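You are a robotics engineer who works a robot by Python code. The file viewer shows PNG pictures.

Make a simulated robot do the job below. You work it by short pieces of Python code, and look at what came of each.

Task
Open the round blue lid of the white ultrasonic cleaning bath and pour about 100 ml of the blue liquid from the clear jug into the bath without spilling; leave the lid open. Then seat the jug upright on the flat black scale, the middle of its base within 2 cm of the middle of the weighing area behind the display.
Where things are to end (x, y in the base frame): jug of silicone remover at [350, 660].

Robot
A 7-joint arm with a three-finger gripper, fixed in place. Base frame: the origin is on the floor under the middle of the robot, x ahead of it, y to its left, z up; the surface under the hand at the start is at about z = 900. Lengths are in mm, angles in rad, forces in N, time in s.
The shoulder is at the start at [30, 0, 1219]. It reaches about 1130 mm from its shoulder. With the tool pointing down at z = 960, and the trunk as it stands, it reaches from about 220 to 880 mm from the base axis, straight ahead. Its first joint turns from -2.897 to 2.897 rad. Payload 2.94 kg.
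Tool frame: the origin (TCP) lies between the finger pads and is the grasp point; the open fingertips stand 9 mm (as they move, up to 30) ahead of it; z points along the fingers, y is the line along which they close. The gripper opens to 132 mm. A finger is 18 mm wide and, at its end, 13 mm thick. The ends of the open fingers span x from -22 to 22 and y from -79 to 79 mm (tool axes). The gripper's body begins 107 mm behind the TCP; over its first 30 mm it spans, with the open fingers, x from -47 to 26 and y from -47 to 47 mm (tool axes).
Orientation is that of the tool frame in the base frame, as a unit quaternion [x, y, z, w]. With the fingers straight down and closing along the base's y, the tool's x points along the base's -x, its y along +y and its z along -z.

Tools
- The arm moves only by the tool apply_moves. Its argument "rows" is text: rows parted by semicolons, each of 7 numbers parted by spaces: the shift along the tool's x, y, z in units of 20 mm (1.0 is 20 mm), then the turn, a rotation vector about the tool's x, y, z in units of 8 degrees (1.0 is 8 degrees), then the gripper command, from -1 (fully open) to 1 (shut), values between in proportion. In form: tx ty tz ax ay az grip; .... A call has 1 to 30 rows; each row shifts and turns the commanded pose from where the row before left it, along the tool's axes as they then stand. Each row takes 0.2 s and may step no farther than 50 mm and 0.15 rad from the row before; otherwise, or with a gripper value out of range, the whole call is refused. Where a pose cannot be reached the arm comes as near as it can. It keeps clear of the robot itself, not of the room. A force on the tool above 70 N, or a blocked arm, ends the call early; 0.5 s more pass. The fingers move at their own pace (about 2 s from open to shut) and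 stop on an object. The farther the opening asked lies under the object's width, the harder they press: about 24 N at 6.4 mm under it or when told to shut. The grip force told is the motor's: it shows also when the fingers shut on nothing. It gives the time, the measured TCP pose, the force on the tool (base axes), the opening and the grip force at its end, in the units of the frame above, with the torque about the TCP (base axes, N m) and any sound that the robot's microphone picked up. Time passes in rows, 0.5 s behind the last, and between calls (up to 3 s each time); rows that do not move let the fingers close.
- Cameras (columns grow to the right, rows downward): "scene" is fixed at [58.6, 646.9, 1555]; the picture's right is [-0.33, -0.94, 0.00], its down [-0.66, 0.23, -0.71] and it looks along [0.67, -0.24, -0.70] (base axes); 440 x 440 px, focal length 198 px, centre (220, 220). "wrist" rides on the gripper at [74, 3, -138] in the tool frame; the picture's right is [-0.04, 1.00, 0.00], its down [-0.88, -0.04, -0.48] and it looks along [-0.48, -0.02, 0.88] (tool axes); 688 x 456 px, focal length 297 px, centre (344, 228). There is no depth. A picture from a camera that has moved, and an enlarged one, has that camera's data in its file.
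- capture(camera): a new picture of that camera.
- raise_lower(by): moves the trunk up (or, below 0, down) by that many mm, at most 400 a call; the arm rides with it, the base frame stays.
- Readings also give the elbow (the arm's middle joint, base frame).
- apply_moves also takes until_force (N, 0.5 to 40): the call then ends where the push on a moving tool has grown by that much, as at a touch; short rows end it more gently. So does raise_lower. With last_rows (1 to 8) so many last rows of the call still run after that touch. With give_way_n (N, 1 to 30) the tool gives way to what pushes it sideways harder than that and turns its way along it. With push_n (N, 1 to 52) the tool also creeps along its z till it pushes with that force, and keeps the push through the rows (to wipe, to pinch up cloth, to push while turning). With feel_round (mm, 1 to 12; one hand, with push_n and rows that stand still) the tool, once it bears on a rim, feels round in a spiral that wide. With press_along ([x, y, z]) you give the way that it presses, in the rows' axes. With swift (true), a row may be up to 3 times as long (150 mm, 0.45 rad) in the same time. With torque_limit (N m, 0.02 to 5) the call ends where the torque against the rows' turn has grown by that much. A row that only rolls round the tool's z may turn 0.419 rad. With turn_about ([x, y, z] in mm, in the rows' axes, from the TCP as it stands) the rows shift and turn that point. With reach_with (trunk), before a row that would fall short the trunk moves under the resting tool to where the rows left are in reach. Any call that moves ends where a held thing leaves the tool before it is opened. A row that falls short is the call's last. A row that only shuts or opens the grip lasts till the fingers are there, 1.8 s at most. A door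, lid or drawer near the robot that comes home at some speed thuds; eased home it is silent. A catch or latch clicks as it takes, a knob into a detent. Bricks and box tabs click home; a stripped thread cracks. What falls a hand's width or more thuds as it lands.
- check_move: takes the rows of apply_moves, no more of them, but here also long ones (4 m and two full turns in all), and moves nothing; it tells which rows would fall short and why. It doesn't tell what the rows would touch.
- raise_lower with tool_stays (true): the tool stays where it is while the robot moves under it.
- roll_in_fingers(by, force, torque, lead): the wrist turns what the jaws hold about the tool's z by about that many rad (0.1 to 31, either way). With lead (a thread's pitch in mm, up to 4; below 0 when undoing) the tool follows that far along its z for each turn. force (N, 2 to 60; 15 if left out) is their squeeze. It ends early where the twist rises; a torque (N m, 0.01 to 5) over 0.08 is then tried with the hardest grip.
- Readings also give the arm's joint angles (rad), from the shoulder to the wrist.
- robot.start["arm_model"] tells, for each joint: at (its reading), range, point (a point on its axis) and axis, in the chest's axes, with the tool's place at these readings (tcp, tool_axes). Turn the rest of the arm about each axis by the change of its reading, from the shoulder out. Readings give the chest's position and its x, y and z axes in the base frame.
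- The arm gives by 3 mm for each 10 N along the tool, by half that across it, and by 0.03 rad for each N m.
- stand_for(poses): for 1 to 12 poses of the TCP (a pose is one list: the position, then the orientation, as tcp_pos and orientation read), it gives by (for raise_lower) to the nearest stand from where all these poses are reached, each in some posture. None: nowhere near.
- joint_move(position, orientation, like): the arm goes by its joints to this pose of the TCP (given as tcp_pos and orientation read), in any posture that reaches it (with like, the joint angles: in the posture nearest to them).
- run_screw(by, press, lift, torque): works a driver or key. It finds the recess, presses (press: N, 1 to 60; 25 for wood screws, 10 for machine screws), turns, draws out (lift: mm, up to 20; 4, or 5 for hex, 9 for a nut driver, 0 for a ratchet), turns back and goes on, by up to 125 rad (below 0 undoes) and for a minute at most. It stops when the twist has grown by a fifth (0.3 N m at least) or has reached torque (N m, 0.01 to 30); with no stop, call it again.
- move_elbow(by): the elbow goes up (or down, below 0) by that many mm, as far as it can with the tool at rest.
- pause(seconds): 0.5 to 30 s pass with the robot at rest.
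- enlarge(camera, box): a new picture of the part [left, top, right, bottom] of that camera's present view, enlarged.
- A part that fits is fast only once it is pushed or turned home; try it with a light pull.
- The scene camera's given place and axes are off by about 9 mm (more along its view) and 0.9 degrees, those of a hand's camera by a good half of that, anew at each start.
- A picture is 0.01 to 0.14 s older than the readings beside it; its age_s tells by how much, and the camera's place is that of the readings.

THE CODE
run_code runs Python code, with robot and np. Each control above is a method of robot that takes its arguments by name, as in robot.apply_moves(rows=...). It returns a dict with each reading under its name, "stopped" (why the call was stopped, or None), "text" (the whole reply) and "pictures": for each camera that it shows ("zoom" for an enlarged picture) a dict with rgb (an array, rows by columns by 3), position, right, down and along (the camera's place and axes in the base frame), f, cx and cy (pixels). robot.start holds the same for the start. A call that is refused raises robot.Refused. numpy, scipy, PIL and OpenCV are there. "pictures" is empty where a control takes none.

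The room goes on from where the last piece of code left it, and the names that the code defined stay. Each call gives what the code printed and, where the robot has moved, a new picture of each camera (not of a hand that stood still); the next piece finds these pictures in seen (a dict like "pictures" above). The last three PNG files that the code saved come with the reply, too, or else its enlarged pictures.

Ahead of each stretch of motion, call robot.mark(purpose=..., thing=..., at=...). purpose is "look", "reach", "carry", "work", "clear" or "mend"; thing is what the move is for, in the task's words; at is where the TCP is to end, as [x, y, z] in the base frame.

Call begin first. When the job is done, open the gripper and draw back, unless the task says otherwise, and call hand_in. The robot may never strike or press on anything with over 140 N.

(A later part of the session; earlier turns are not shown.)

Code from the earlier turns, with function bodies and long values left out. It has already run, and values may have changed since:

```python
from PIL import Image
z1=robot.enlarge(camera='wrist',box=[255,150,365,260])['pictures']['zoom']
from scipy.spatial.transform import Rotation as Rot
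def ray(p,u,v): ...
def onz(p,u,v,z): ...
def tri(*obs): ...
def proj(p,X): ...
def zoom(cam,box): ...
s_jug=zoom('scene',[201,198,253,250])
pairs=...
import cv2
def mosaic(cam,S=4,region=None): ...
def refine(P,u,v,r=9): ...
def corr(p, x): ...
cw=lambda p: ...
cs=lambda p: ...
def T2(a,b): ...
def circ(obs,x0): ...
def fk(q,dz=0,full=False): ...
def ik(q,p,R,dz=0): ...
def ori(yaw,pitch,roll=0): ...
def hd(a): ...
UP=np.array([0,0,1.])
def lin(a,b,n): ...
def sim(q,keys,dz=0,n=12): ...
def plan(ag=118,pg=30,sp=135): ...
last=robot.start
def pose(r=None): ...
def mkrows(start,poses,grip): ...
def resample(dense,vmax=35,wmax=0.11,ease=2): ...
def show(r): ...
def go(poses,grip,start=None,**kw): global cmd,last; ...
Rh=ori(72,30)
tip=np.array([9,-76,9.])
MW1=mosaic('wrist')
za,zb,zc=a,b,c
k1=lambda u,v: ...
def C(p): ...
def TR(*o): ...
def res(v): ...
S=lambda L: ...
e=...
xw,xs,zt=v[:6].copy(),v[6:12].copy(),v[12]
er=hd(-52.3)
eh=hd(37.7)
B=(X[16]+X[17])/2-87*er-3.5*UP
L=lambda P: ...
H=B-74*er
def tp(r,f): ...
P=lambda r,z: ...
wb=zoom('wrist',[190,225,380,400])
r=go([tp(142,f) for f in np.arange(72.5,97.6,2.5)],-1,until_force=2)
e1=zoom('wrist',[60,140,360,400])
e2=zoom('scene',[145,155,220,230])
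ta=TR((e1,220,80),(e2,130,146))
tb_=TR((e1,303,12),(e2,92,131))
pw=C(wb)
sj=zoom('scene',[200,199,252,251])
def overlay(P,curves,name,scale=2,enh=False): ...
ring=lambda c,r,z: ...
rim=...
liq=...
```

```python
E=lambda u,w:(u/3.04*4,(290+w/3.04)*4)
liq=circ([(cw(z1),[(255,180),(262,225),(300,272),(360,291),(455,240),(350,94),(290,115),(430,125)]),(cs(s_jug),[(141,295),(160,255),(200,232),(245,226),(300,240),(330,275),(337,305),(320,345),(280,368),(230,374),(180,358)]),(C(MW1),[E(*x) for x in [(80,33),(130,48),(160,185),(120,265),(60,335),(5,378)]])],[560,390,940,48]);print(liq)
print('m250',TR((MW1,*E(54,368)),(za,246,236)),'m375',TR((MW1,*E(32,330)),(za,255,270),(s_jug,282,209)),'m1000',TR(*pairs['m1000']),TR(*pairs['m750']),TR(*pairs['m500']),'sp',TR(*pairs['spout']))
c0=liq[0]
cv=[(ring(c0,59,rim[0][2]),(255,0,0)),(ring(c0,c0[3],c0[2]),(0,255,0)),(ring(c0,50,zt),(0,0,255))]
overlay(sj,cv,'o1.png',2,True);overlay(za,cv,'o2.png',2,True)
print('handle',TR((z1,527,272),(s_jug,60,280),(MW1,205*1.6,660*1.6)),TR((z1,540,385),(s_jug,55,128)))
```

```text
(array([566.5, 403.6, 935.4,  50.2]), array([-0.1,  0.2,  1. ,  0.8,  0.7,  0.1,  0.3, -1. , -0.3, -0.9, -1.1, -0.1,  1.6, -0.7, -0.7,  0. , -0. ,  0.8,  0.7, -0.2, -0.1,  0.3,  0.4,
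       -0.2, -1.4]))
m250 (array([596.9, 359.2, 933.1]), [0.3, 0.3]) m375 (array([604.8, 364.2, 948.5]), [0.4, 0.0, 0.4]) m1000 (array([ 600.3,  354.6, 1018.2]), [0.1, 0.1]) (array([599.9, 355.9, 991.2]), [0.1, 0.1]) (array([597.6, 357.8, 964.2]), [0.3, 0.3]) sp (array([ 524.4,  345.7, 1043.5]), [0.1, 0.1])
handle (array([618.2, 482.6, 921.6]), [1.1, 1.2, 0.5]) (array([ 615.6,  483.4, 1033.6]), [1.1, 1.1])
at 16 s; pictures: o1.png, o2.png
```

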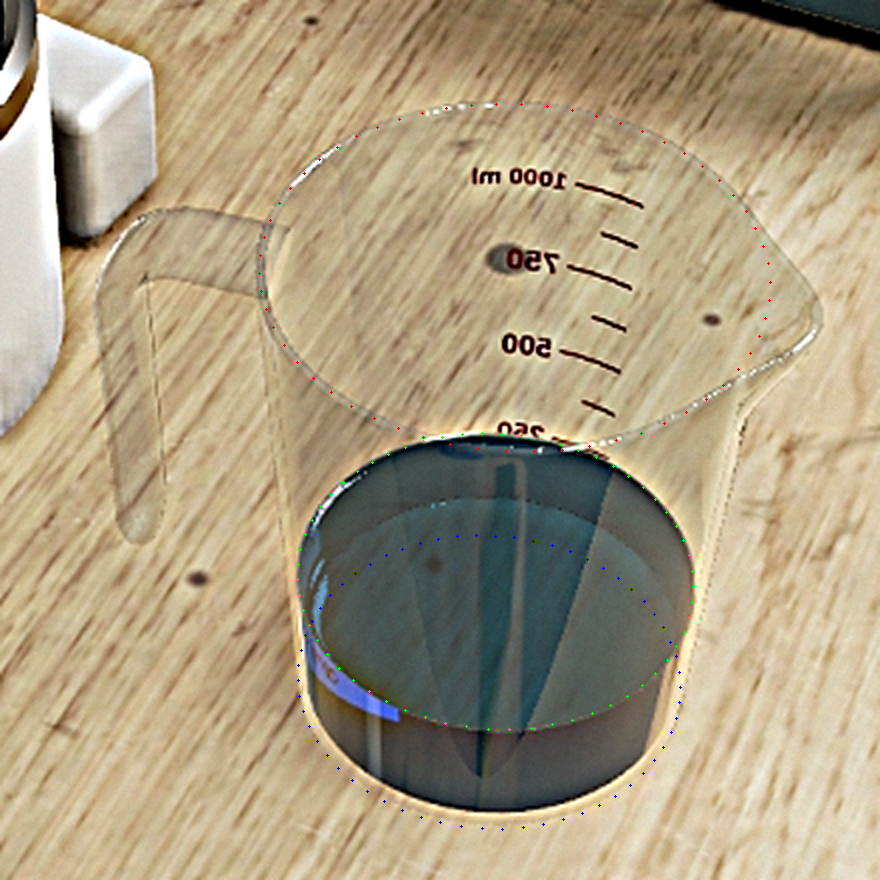

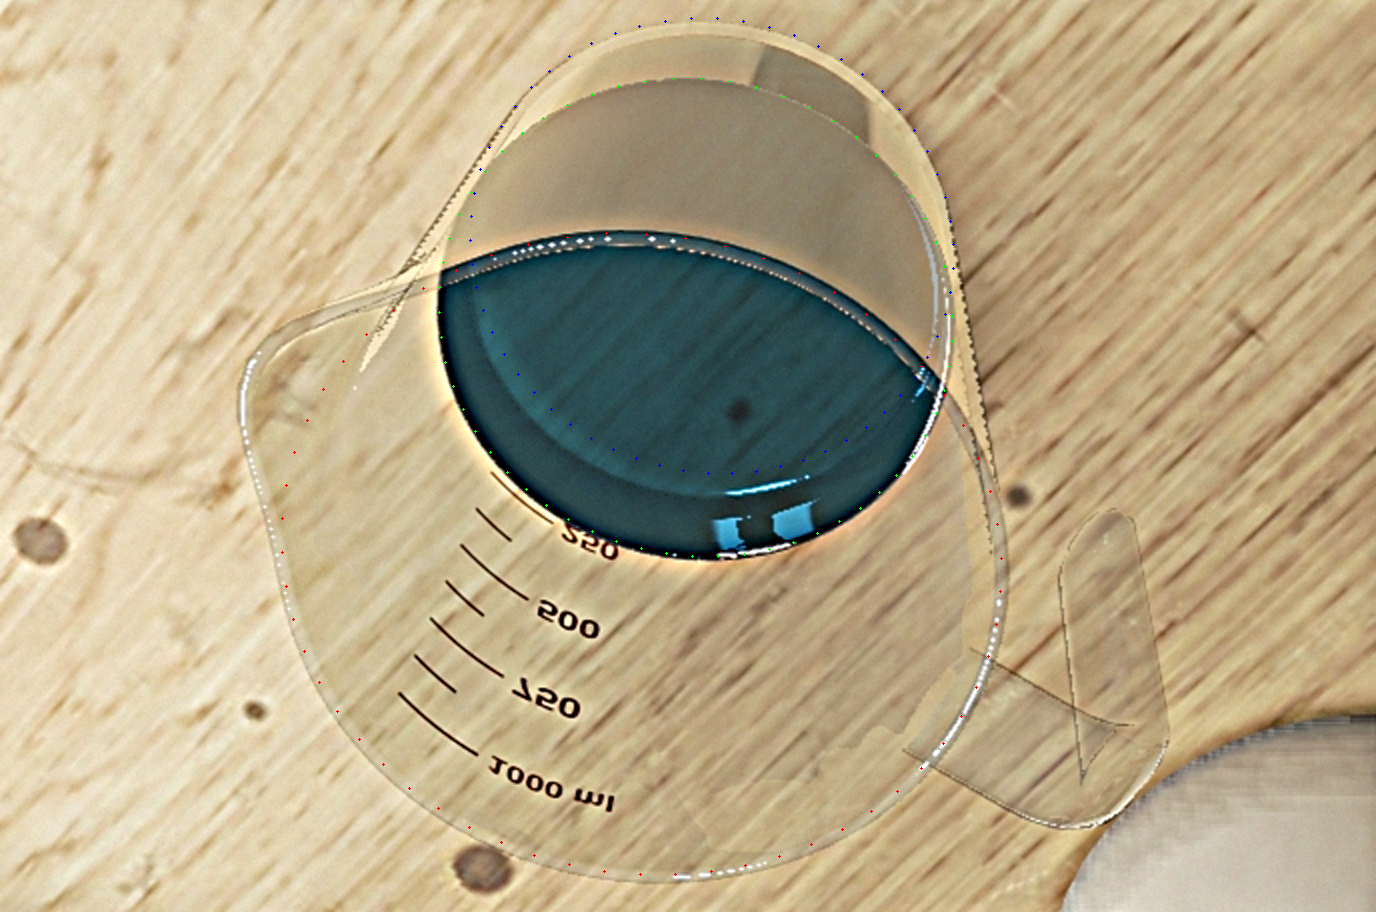

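```python
J=np.array([567,403.7,896.5]);SP=236.5
rin=lambda k:50.2+(k-38.9)*0.0685
def vol(nrm,d):
    # liquid where nrm.x<=d, jug frame (s,n,k)
    k=np.linspace(3.8,145.5,600);r=rin(k);h=max(np.hypot(nrm[0],nrm[1]),1e-6)
    x=np.clip((d-nrm[2]*k)/h/r,-1,1)
    return np.trapezoid(r*r*(np.pi-np.arccos(x)+x*np.sqrt(1-x*x)),k)/1000
def vt(t,s,k):
    n=np.array([-np.sin(np.radians(t)),0,np.cos(np.radians(t))]);return vol(n,n@[s,0,k])
print(vol([0,0,1],38.9))
for t_ in range(58,80,2): print(t_,round(vt(t_,70,145.5)),round(vt(t_,57.5,145.5)),round(vt(t_,rin(118),118)))
def box(x,y,z,n=7): return np.array(np.meshgrid(np.linspace(*x,n),np.linspace(*y,n),np.linspace(*z,n))).reshape(3,-1).T
def cylx(y,z,r,x): return np.array([[xx,y+r*np.cos(a),z+r*np.sin(a)] for xx in x for a in np.linspace(0,6.28,16)])
HAND=np.vstack([box((-9,9),(-68,-55),(-60,19)),box((-22,22),(55,78),(-68,19)),*[cylx(-68,z,11,(-10,0,10)) for z in (-8,-34,-60)],*[cylx(y,z,9,(-10,10)) for y,z in zip(np.linspace(-68,-33,6),np.linspace(-60,-112,6))],box((-47,30),(-50,50),(-175,-107),12),box((60,110),(-20,20),(-180,-128)),np.array([[48*np.cos(a),48*np.sin(a),z] for a in np.linspace(0,6.28,24) for z in np.linspace(-330,-175,10)])])
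JUG=np.array([[(rin(k)+2.5)*np.cos(a),(rin(k)+2.5)*np.sin(a),k] for k in np.linspace(0,145.5,25) for a in np.linspace(0,6.28,40)]+[[72,0,145.5],[66,0,132]]+[[-97,y,k] for y in (-10,10) for k in np.linspace(25,138,8)])
Bc=np.array([753.3,538,1008.])
def clear(Pw):
    d=Pw-Bc;rr=np.hypot(d[:,0],d[:,1])
    a_=np.maximum(rr-71,0);b_=np.maximum(d[:,2],0);bath=np.where((a_==0)&(b_==0),np.maximum(rr-71,d[:,2]),np.hypot(a_,b_)).min()
    f=np.radians(100);ul=er*np.cos(f)+UP*np.sin(f);nl=np.cross(ul,eh);q=Pw-(B-75*er+8*UP+78*ul)
    lid=np.hypot(np.maximum(np.hypot(q@ul,q@eh)-76,0),q@nl).min()-5
    return np.round([bath,lid,1086-((Pw[:,0]+Pw[:,1])/2**.5).max(),Pw[:,2].min()-896])
def setup(ag,pg,hg=72,dep=4):
    Rg=Rot.from_rotvec(hd(ag)*np.radians(3.9))*ori(ag,pg);G=J+hg*UP+Rg.apply([0,0,dep])
    Rj=Rot.from_rotvec(UP*np.radians(SP))
    return G,Rg,(Rg.inv().apply(J-G),Rg.inv()*Rj)
LIP=np.array([71,0,145.5])
def jugR(sp,t): return Rot.from_euler('ZY',[sp,t],degrees=True)
def tool_from_jug(pj,Rj,JT):
    R=Rj*JT[1].inv();return pj-R.apply(JT[0]),R
def pourpose(sp,t,h,b,JT):
    Rj=jugR(sp,t);return tool_from_jug(Bc+h*UP-b*hd(sp)-Rj.apply(LIP),Rj,JT)
def clr(ps,JT): return clear(ps[0]+ps[1].apply(HAND)),clear(ps[0]+ps[1].apply(JT[0]+JT[1].apply(JUG)))
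for ag,pg in ((117,30),(120,22),(117,38)):
    G,Rg,JT=setup(ag,pg)
    for sp in (110,130):
        print(ag,pg,sp,[ (t_,*clr(pourpose(sp,t_,h,b,JT),JT)) for t_,h,b in ((45,70,30),(62,50,15),(74,40,15))])
```

```text
265.0194731550286
58 289 428 261
60 247 384 233
62 207 341 205
64 171 299 179
66 137 260 155
68 106 222 132
70 79 186 110
72 54 153 90
74 34 122 72
76 18 93 55
78 6 67 39
117 30 110 [(45, array([ 17.,  35., 165., 121.]), array([ 37., 108., 150.,  94.])), (62, array([  7.,  -4., 161., 102.]), array([ 34.,  91., 138., 112.])), (74, array([  4.,  -5., 162.,  74.]), array([ 38.,  89., 133., 132.]))]
117 30 130 [(45, array([ 17.,  68., 127., 121.]), array([ 37., 109., 120.,  94.])), (62, array([  7.,  21., 126., 102.]), array([ 34.,  91., 117., 112.])), (74, array([  4.,   6., 126.,  74.]), array([ 38.,  90., 116., 132.]))]
120 22 110 [(45, array([ 13.,  43., 165., 111.]), array([ 37., 108., 150.,  94.])), (62, array([  2.,   1., 162.,  88.]), array([ 34.,  91., 138., 112.])), (74, array([  1.,  -5., 162.,  65.]), array([ 38.,  89., 133., 132.]))]
120 22 130 [(45, array([ 13.,  78., 129., 111.]), array([ 37., 109., 120.,  94.])), (62, array([  2.,  39., 128.,  88.]), array([ 34.,  91., 117., 112.])), (74, array([  1.,  27., 128.,  65.]), array([ 38.,  90., 116., 132.]))]
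117 38 110 [(45, array([ 21.,  20., 166., 128.]), array([ 37., 108., 150.,  94.])), (62, array([ 12.,   0., 163., 118.]), array([ 34.,  91., 138., 112.])), (74, array([  8.,  -5., 164.,  98.]), array([ 38.,  89., 133., 132.]))]
117 38 130 [(45, array([ 21.,  61., 128., 128.]), array([ 37., 109., 120.,  94.])), (62, array([ 12.,  17., 127., 118.]), array([ 34.,  91., 117., 112.])), (74, array([  8.,  -4., 127.,  98.]), array([ 38.,  90., 116., 132.]))]
at 16 s; pictures: none, as the robot has not moved
```

```python
qn=np.array(last['joint angles'])
def keys(ag,pg,sp,hl=175):
    G,Rg,JT=setup(ag,pg)
    K=[('pre',(G-Rg.apply([0,0,110]),Rg)),('grasp',(G,Rg)),('lift',(G+70*UP,Rg))]
    K.append(('mid',tool_from_jug(np.array([700,375,1020.]),jugR(190,0),JT)))
    for t_,h,b in ((0,hl,80),(30,105,45),(50,68,25),(62,55,15),(74,48,15),(30,105,45),(0,hl,80)):
        K.append(('t%d'%t_,pourpose(sp,t_,h,b,JT)))
    K.append(('mid',tool_from_jug(np.array([660,400,1000.]),jugR(185,0),JT)))
    K.append(('over',tool_from_jug(np.array([350,660,960.]),jugR(236,0),JT)))
    K.append(('scale',tool_from_jug(np.array([350,660,914.]),jugR(236,0),JT)))
    return K,JT
for pg in (30,35):
    K,JT=keys(117,pg,146)
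    print([(n,*clr(k,JT)) for n,k in K[3:9]])
    print(robot.check_move(rows=mkrows(pose(),[k for n,k in K],-1))['text'])
    for dz in (0,-120): sim(qn,K,dz)
```

```text
ist [ 725.  121. 1155.] elb [ 409.   66. 1418.]
grasp    [-0.3   0.83  0.43  1.21  1.08  1.29  0.76] err 0.000 min|j6| 1.29 step 0.01 wrist [ 679.  204. 1100.] elb [ 403.  118. 1398.]
lift     [-0.3   0.73  0.4   1.26  1.07  1.32  0.84] err 0.000 min|j6| 1.29 step 0.01 wrist [ 679.  204. 1170.] elb [ 381.  111. 1444.]
mid      [-0.25  0.51  0.47  1.44  1.59  0.83  0.95] err 0.000 min|j6| 0.83 step 0.05 wrist [ 632.  157. 1224.] elb [ 337.   80. 1505.]
t0       [-0.49  0.63  0.69  0.8   2.46  0.02  0.75] err 0.000 min|j6| 0.02 step 0.18 wrist [ 678.  344. 1241.] elb [ 346.  168. 1417.]
t30      [-0.56  0.59  1.38  0.03  0.91 -0.3   1.92] err 0.003 min|j6| 0.02 step 0.31 wrist [ 629.  377. 1146.] elb [ 296.  168. 1281.]
t50      [-0.6   0.66  1.39  0.03  0.59 -0.58  1.96] err 0.000 min|j6| 0.32 step 0.04 wrist [ 605.  393. 1088.] elb [ 292.  179. 1255.]
t62      [-0.61  0.71  1.38  0.03  0.48 -0.74  1.9 ] err 0.000 min|j6| 0.59 step 0.01 wrist [ 596.  399. 1060.] elb [ 291.  184. 1242.]
t74      [-0.61  0.76  1.35  0.03  0.37 -0.87  1.83] err 0.000 min|j6| 0.75 step 0.01 wrist [ 598.  398. 1040.] elb [ 296.  186. 1230.]
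t30      [-0.56  0.57  1.29  0.19  0.78 -0.34  2.05] err 0.000 min|j6| 0.34 step 0.05 wrist [ 629.  377. 1147.] elb [ 303.  172. 1303.]
t0       [-0.49  0.6   0.76  0.72  1.16  0.01  2.05] err 0.000 min|j6| 0.01 step 0.08 wrist [ 678.  344. 1241.] elb [ 343.  166. 1409.]
mid      [-0.33 -0.07  1.66  0.56  1.42  0.72  1.34] err 0.000 min|j6| 0.08 step 0.22 wrist [ 573.  188. 1204.] elb [ 226.   68. 1396.]
over     [-0.82  0.23  1.49  0.45  1.27  1.04  1.22] err 0.000 min|j6| 0.75 step 0.06 wrist [ 460.  459. 1164.] elb [ 211.  194. 1362.]
scale    [-0.82  0.32  1.5   0.41  1.3   1.03  1.15] err 0.000 min|j6| 1.03 step 0.01 wrist [ 460.  459. 1118.] elb [ 219.  202. 1337.]
pre      [-0.17  0.67  0.31  1.22  0.96  1.51  0.95] err 0.000 min|j6| 0.74 step 0.08 wrist [ 725.  121. 1155.] elb [ 373.   60. 1365.]
grasp    [-0.3   0.66  0.37  1.29  1.05  1.36  0.89] err 0.000 min|j6| 1.36 step 0.01 wrist [ 679.  204. 1100.] elb [ 365.  106. 1353.]
lift     [-0.3   0.59  0.33  1.3   1.03  1.41  0.99] err 0.000 min|j6| 1.36 step 0.01 wrist [ 679.  204. 1170.] elb [ 342.   98. 1388.]
mid      [-0.25  0.39  0.36  1.47  1.41  0.84  1.21] err 0.000 min|j6| 0.84 step 0.06 wrist [ 632.  157. 1224.] elb [ 290.   68. 1441.]
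t0       [-0.49  0.88 -0.19  1.35  0.22  0.06  2.99] err 0.000 min|j6| 0.06 step 1.07 wrist [ 678.  344. 1241.] elb [ 335.  162. 1389.]
t30      [-0.56  0.89 -0.12  1.48  0.52 -0.49  2.34] err 0.125 min|j6| 0.02 step 1.03 wrist [ 629.  377. 1147.] elb [ 334.  192. 1372.]
t50      [-0.6   0.93 -0.08  1.5   0.44 -0.81  2.17] err 0.000 min|j6| 0.52 step 0.03 wrist [ 605.  393. 1088.] elb [ 339.  211. 1349.]
t62      [-0.61  0.96 -0.06  1.51  0.38 -0.99  2.05] err 0.000 min|j6| 0.83 step 0.01 wrist [ 596.  399. 1061.] elb [ 343.  220. 1336.]
t74      [-0.61  0.98 -0.05  1.49  0.31 -1.13  1.94] err 0.000 min|j6| 1.00 step 0.01 wrist [ 598.  398. 1040.] elb [ 350.  224. 1323.]
t30      [-0.56  0.89 -0.12  1.48  0.52 -0.49  2.34] err 0.000 min|j6| 0.49 step 0.06 wrist [ 629.  377. 1147.] elb [ 334.  192. 1372.]
t0       [-0.49  0.87 -0.18  1.35  2.86 -0.06  0.04] err 0.317 min|j6| 0.02 step 1.44 wrist [ 677.  346. 1241.] elb [ 335.  163. 1389.]
mid      [-0.33  0.56 -0.09  1.9   1.66  0.71  1.01] err 0.000 min|j6| 0.07 step 1.81 wrist [ 573.  188. 1204.] elb [ 272.   84. 1470.]
over     [-0.82  0.71 -0.1   1.75  1.38  1.    1.  ] err 0.000 min|j6| 0.74 step 0.05 wrist [ 460.  459. 1164.] elb [ 241.  226. 1427.]
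scale    [-0.82  0.77 -0.07  1.74  1.43  0.98  0.91] err 0.000 min|j6| 0.98 step 0.01 wrist [ 460.  459. 1118.] elb [ 256.  241. 1405.]
[('mid', array([114., 137., 264., 160.]), array([ 52., 136., 241., 124.])), ('t0', array([ 93., 148., 100., 177.]), array([ 42., 167.,  84., 142.])), ('t30', array([ 43., 117., 100., 148.]), array([ 48., 128.,  89., 101.])), ('t50', array([ 21.,  76., 101., 128.]), array([ 39., 103.,  89., 103.])), ('t62', array([ 15.,  44., 102., 117.]), array([ 38.,  92.,  90., 117.])), ('t74', array([ 15.,  27., 102.,  97.]), array([ 46.,  90.,  90., 140.]))]
every row is in reach
pre      [-0.2   0.77  0.36  1.21  0.92  1.36  0.86] err 0.000 min|j6| 0.73 step 0.07 wrist [ 719.  137. 1182.] elb [ 398.   74. 1438.]
grasp    [-0.32  0.8   0.42  1.23  1.03  1.22  0.81] err 0.000 min|j6| 1.22 step 0.01 wrist [ 674.  216. 1120.] elb [ 395.  122. 1412.]
lift     [-0.32  0.7   0.39  1.28  1.    1.27  0.88] err 0.000 min|j6| 1.23 step 0.01 wrist [ 674.  216. 1190.] elb [ 373.  115. 1456.]
mid      [-0.27  0.51  0.44  1.43  1.45  0.77  1.08] err 0.000 min|j6| 0.77 step 0.05 wrist [ 638.  168. 1243.] elb [ 333.   84. 1512.]
t0       [-0.48  1.01 -0.18  1.35  1.18  0.02  2.04] err 0.000 min|j6| 0.02 step 0.53 wrist [ 690.  348. 1261.] elb [ 368.  178. 1460.]
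t30      [-0.57  0.74  0.53  1.01  0.63 -0.47  2.25] err 0.000 min|j6| 0.01 step 0.38 wrist [ 631.  387. 1167.] elb [ 347.  205. 1408.]
t50      [-0.62  0.8   0.59  1.    0.55 -0.8   2.1 ] err 0.000 min|j6| 0.50 step 0.03 wrist [ 603.  407. 1106.] elb [ 346.  225. 1376.]
t62      [-0.64  0.83  0.61  0.98  0.5  -0.97  1.99] err 0.000 min|j6| 0.81 step 0.02 wrist [ 591.  415. 1076.] elb [ 346.  234. 1358.]
t74      [-0.64  0.87  0.62  0.95  0.43 -1.12  1.88] err 0.000 min|j6| 0.98 step 0.01 wrist [ 590.  415. 1052.] elb [ 349.  237. 1339.]
t30      [-0.57  0.74  0.53  1.01  0.63 -0.47  2.25] err 0.000 min|j6| 0.47 step 0.06 wrist [ 631.  387. 1167.] elb [ 347.  205. 1408.]
t0       [-0.48  0.9   0.03  1.23  0.91  0.03  2.3 ] err 0.000 min|j6| 0.01 step 0.17 wrist [ 690.  348. 1261.] elb [ 366.  178. 1457.]
mid      [-0.35 -0.01  1.45  0.75  1.34  0.68  1.38] err 0.000 min|j6| 0.09 step 0.48 wrist [ 580.  199. 1223.] elb [ 242.   77. 1430.]
over     [-0.84  0.24  1.35  0.61  1.19  0.99  1.25] err 0.000 min|j6| 0.71 step 0.05 wrist [ 456.  471. 1183.] elb [ 215.  205. 1391.]
scale    [-0.84  0.32  1.37  0.56  1.22  0.97  1.18] err 0.000 min|j6| 0.97 step 0.01 wrist [ 456.  471. 1137.] elb [ 223.  214. 1364.]
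pre      [-0.2   0.64  0.29  1.24  0.9   1.47  0.99] err 0.000 min|j6| 0.74 step 0.08 wrist [ 719.  137. 1182.] elb [ 361.   66. 1379.]
grasp    [-0.32  0.64  0.35  1.3   0.99  1.3   0.94] err 0.000 min|j6| 1.30 step 0.01 wrist [ 674.  216. 1120.] elb [ 357.  110. 1364.]
lift     [-0.32  0.57  0.31  1.31  0.96  1.36  1.03] err 0.000 min|j6| 1.31 step 0.01 wrist [ 674.  216. 1190.] elb [ 334.  102. 1397.]
mid      [-0.27  0.4   0.33  1.45  1.26  0.82  1.35] err 0.000 min|j6| 0.82 step 0.05 wrist [ 638.  168. 1243.] elb [ 288.   71. 1444.]
t0       [-0.48  0.87 -0.16  1.26  0.1   0.21  3.  ] err 0.105 min|j6| 0.20 step 0.37 wrist [ 690.  348. 1261.] elb [ 339.  163. 1384.]
t30      [-0.49 -0.06  1.66  0.03 -0.6   0.16  3.  ] err 1.705 min|j6| 0.16 step 1.17 wrist [ 579.  295. 1289.] elb [ 214.   99. 1274.]
t50      [-0.53 -0.02  1.66  0.03 -1.3   0.09  3.  ] err 1.745 min|j6| 0.09 step 0.06 wrist [ 575.  318. 1265.] elb [ 216.  109. 1266.]
t62      [-0.53  0.03  1.66  0.03 -1.61  0.05  3.  ] err 1.828 min|j6| 0.05 step 0.03 wrist [ 579.  326. 1232.] elb [ 223.  115. 1255.]
t74      [-2.86 -1.47 -0.45  2.57 -2.86  2.01  0.8 ] err 2.997 min|j6| 0.03 step 2.53 wrist [ 252.  -63. 1440.] elb [ 459. -123. 1085.]
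t30      [-2.86 -1.47 -0.45  2.57 -2.86  2.01  0.6 ] err 3.432 min|j6| 2.01 step 0.05 wrist [ 252.  -63. 1440.] elb [ 459. -123. 1085.]
t0       [-2.86 -1.47 -0.45  2.57 -2.86  2.01 -3.  ] err 3.875 min|j6| 2.01 step 3.13 wrist [ 252.  -63. 1440.] elb [ 459. -123. 1085.]
mid      [-2.86 -1.47 -0.45  2.57 -2.52  2.01 -3.  ] err 2.636 min|j6| 2.01 step 0.11 wrist [ 252.  -63. 1440.] elb [ 459. -123. 1085.]
over     [-2.86 -1.47 -0.45  2.57 -1.96  2.01 -2.88] err 2.578 min|j6| 2.01 step 0.06 wrist [ 252.  -63. 1440.] elb [ 459. -123. 1085.]
scale    [-2.86 -1.47 -0.45  2.57 -1.95  2.01 -2.88] err 2.669 min|j6| 2.01 step 0.01 wrist [ 252.  -63. 1440.] elb [ 459. -123. 1085.]
at 16 s; pictures: scene, wrist
```

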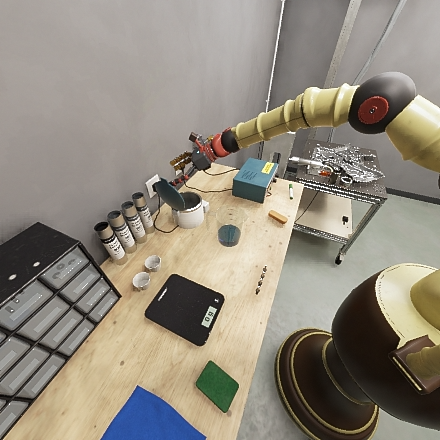

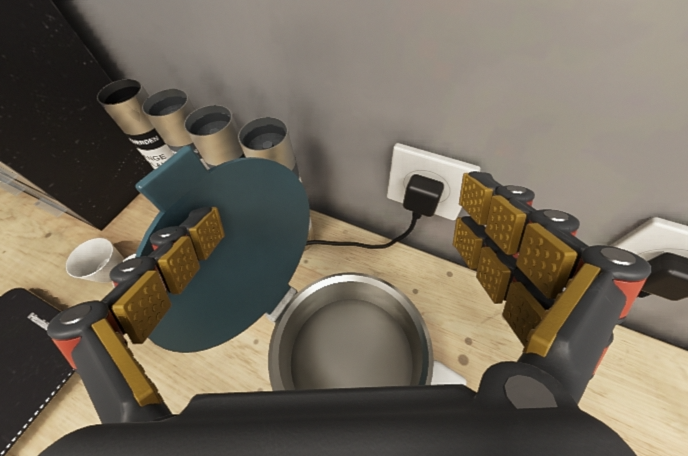

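```python
from scipy.spatial import cKDTree
from math import comb
G,Rg,JT=setup(117,33,hg=70)
OPEN=np.vstack([box((-10,10),(-90,-66),(-78,-10)),box((-9,9),(-79,-66),(-10,10),4),box((-24,24),(66,90),(-78,-10)),box((-22,22),(66,79),(-10,10),5),*[cylx(s*y,z,9,(-10,10) if s<0 else (-22,0,22)) for s in (-1,1) for y,z in zip(np.linspace(79,33,6),np.linspace(-70,-112,6))],box((-47,30),(-50,50),(-175,-107),12),box((60,110),(-20,20),(-180,-128))])
def bez(P,s): n=len(P)-1;return sum(comb(n,i)*s**i*(1-s)**(n-i)*np.array(p,float) for i,p in enumerate(P))
def slerp(Ra,Rb,s): return Ra*Rot.from_rotvec((Ra.inv()*Rb).as_rotvec()*s)
p0,Rc=pose();zg=Rg.apply([0,0,1])
dense=[(bez([p0,p0+[40,-150,10],G-260*zg,G-70*zg],s),slerp(Rc,Rg,np.clip((s-0.08)/0.7,0,1))) for s in np.linspace(0,1,61)]
kd=cKDTree(J+jugR(SP,0).apply(JUG))
for p,R in dense[::5]+[(G-d*zg,Rg) for d in (50,30,15,0)]:
    W=p+R.apply(OPEN);print(p.round(),kd.query(W)[0].min().round(),clear(W),(p-268*R.apply([0,0,1])).round())
path=resample(dense,vmax=35,wmax=0.1);print(len(path),robot.check_move(rows=mkrows(pose(),path,-1))['text'])
```

```text
[ 764.  578. 1148.] 137.0 [115.  -2.  84. 227.] [ 694.  357. 1282.]
[ 771.  539. 1149.] 138.0 [117.  32. 106. 228.] [ 701.  318. 1283.]
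[ 771.  499. 1147.] 124.0 [118.  66. 128. 226.] [ 723.  274. 1284.]
[ 766.  460. 1144.] 114.0 [120.  98. 155. 222.] [ 740.  232. 1282.]
[ 755.  423. 1137.] 99.0 [123. 133. 184. 215.] [ 752.  194. 1277.]
[ 741.  388. 1129.] 84.0 [128. 167. 215. 206.] [ 760.  161. 1270.]
[ 724.  358. 1117.] 74.0 [134. 200. 245. 194.] [ 765.  135. 1260.]
[ 704.  334. 1104.] 69.0 [137. 224. 271. 180.] [ 767.  117. 1248.]
[ 682.  318. 1088.] 67.0 [134. 220. 294. 164.] [ 766.  109. 1233.]
[ 660.  311. 1070.] 63.0 [127. 209. 312. 145.] [ 764.  111. 1215.]
[ 637.  313. 1050.] 51.0 [119. 197. 326. 124.] [ 748.  118. 1195.]
[ 615.  328. 1027.] 36.0 [106. 180. 331. 102.] [ 726.  132. 1173.]
[ 594.  355. 1002.] 19.0 [ 88. 156. 326.  77.] [ 705.  160. 1148.]
[586. 370. 991.] 12.0 [ 80. 145. 321.  66.] [ 697.  174. 1137.]
[578. 385. 981.] 10.0 [ 73. 136. 317.  55.] [ 689.  189. 1126.]
[572. 396. 972.] 9.0 [ 70. 131. 314.  47.] [ 682.  200. 1118.]
[565. 407. 964.] 9.0 [ 67. 126. 310.  39.] [ 676.  211. 1110.]
15 every row is in reach
at 16 s; pictures: scene, wrist
```

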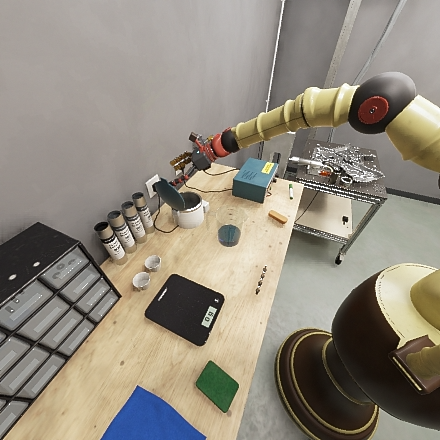

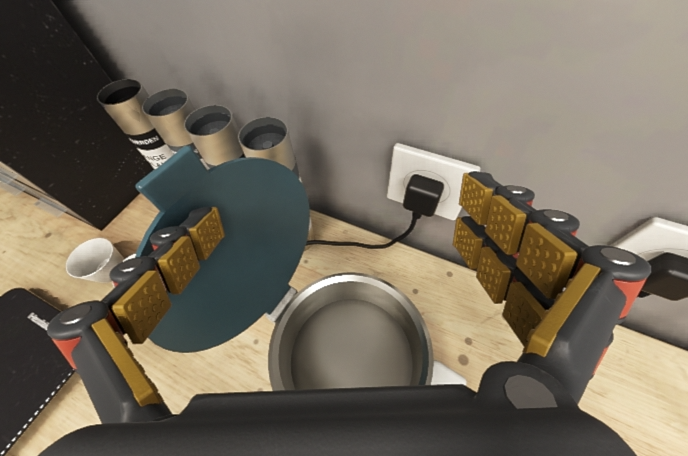

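```python
robot.mark(purpose='reach',thing='clear jug',at=G.round().tolist())
go(path,-1)
W2=mosaic('wrist',S=2);W2['cam']='w'
cv=[(ring(J,60,1042),(255,0,0)),(ring(J,50.2,935.4),(0,255,0)),(ring(J,50,896.5),(0,0,255)),([J+145.5*UP+r*hd(SP) for r in range(55,73)],(255,0,255)),([J+k*UP-96*hd(SP) for k in range(25,138,3)],(255,0,255))]
overlay(W2,cv,'o1.png',1,False)
```

```text
{'stopped': None, 'clock': 20.1, 'tcp_pos': [593.9, 357.6, 1000.5], 'orientation': [0.473, 0.74, 0.226, -0.42], 'force': [0.7, 0.6, -0.4], 'ft_torque': [-0.03, 0.0, 0.01], 'grip_width': 131.9, 'finger_force': 0.0, 'joint angles': [-0.232, 0.766, 0.398, 1.239, 0.986, 1.318, 0.801], 'trunk travel left (down, up)': [-283.0, 257.0]} []
err [-0.4  2.1 -1.9] [ 0.07 -0.29 -0.21]
at 20 s; pictures: scene, wrist, o1.png
```

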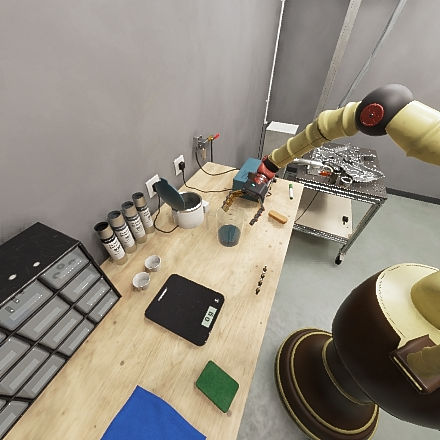

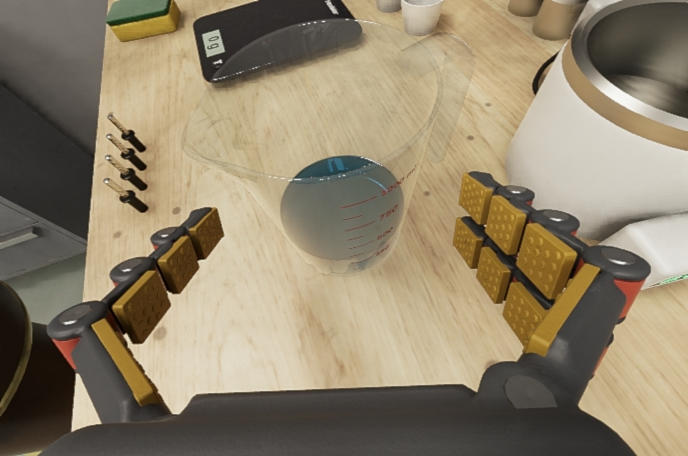

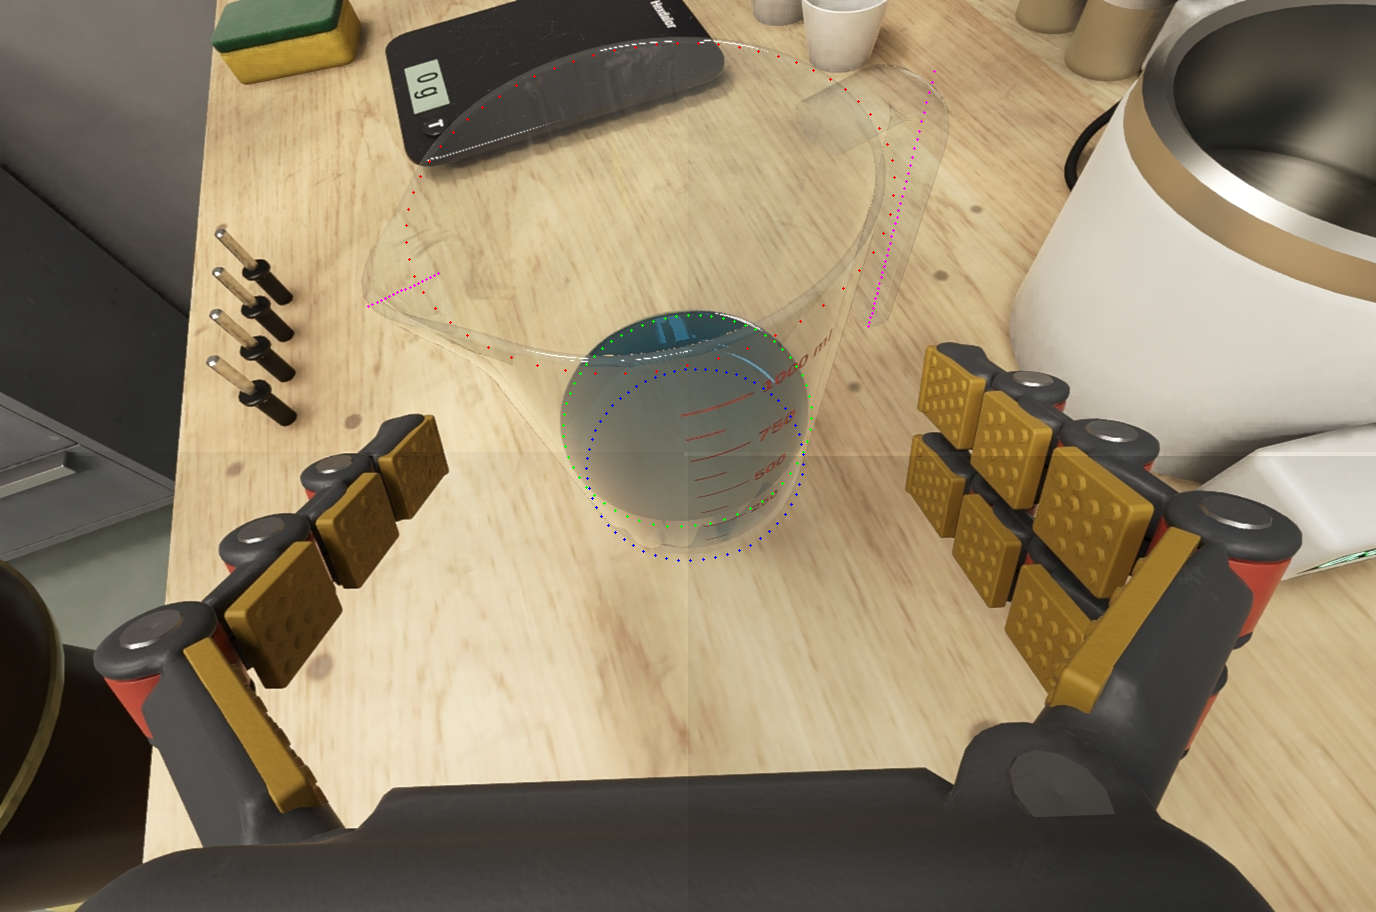

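```python
J=J+1.8*hd(117)+0.5*hd(207);SP=235.
G,Rg,JT=setup(117,33,hg=71)
robot.mark(purpose='reach',thing='clear jug',at=G.round().tolist())
ps=resample([pose(),(G,Rg)],vmax=18)
go(ps+[(G,Rg)]*2,[-1]*(len(ps)+1)+[1])
print(last['text'])
e2=zoom('scene',[195,185,265,255])
```

```text
{'stopped': None, 'clock': 23.2, 'tcp_pos': [563.3, 407.4, 966.3], 'orientation': [0.473, 0.741, 0.225, -0.421], 'force': [0.3, 0.7, -0.1], 'ft_torque': [0.17, -0.17, 0.0], 'grip_width': 113.4, 'finger_force': 22.8, 'joint angles': [-0.314, 0.784, 0.435, 1.255, 1.058, 1.239, 0.766], 'trunk travel left (down, up)': [-283.0, 257.0]} []
err [-0.8 -0.6  1. ] [ 0.02 -0.2  -0.08]
clock: 23.2
tcp_pos: [563.3, 407.4, 966.3]
orientation: [0.473, 0.741, 0.225, -0.421]
force: [0.3, 0.7, -0.1]
mean force: [0.18, 0.13, 0.12]
ft_torque: [0.17, -0.17, 0.0]
grip_width: 113.4
finger_force: 22.8
joint angles: [-0.314, 0.784, 0.435, 1.255, 1.058, 1.239, 0.766]
elbow: [395.2, 116.8, 1415.7]
joints allow a turn about the tool's z of: [2.269, -3.84]
trunk travel left (down, up): [-283.0, 257.0]
chest position: [7.1, 4.1, 1216.7]
chest axes: [[1.0, 0.0, -0.006], [0.0, 1.0, -0.0032], [0.006, 0.0032, 1.0]]
at 23 s; pictures: scene, wrist, 138_zoom.png
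```

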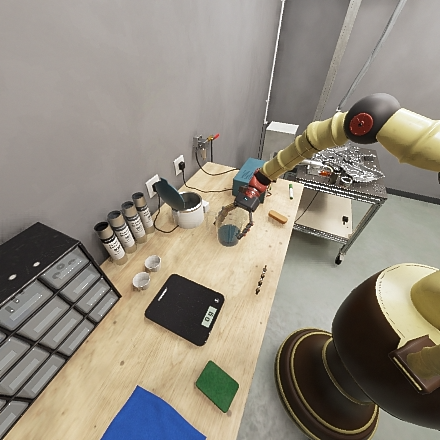

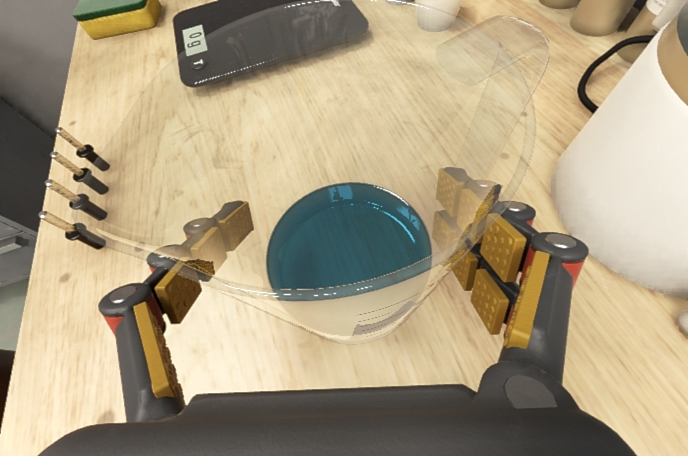

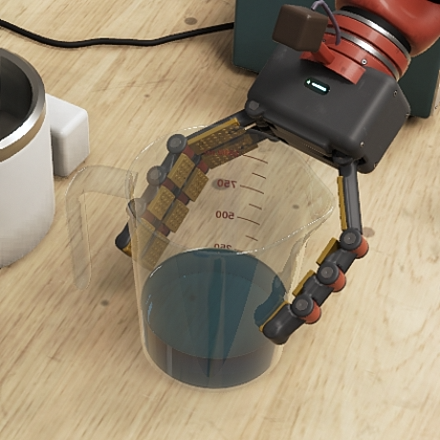

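```python
rg=last;Wg=mosaic('wrist',S=2);Wg['cam']='w';Sg=dict(e2,cam='s')
pg_,Rg_=pose()
JT=(Rg_.inv().apply(J-pg_),Rg_.inv()*jugR(SP,0));JT0=JT
robot.mark(purpose='carry',thing='clear jug',at=pourpose(146,50,68,25,JT)[0].round().tolist())
top=(pg_+70*UP+[8,-6,0],Rg_)
ps=resample([pose(),(pg_+25*UP,Rg_),top],vmax=18)
go(ps+[top]*4,1);print(last['mean force'])
def jugpose(r=None):
    p,R=pose(r);return p+R.apply(JT[0]),R*JT[1]
def jugcurves(r=None):
    pj,Rj=jugpose(r);O=[0,0]
    f=lambda c:pj+Rj.apply(np.array(c,float))
    return [(f(ring(O,60,145.5)),(255,0,0)),(f(ring(O,rin(3.8),3.8)),(0,0,255)),(f([[s,0,145.5] for s in range(55,73)]),(255,0,255)),(f([[-96,0,k] for k in range(25,138,3)]),(255,0,255))]
W3=mosaic('wrist',S=2);W3['cam']='w';S3=zoom('scene',[195,170,275,250]);S3['cam']='s';r3=last
overlay(Wg,jugcurves(rg),'o0.png',1);overlay(W3,jugcurves(),'o1.png',1);overlay(S3,jugcurves(),'o2.png',2)
```

```text
{'stopped': None, 'clock': 25.3, 'tcp_pos': [571.7, 399.5, 1035.3], 'orientation': [0.474, 0.74, 0.222, -0.423], 'force': [-0.2, 0.0, -5.0], 'ft_torque': [0.01, 0.02, 0.01], 'grip_width': 113.4, 'finger_force': 21.5, 'joint angles': [-0.302, 0.695, 0.398, 1.286, 1.019, 1.295, 0.855], 'trunk travel left (down, up)': [-283.0, 257.0]} []
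err [ 0.4 -1.9 -1. ] [-0.17  0.41  0.06]
[-0.13, -0.22, -4.2]
at 25 s; pictures: scene, wrist, o0.png, o1.png, o2.png
```

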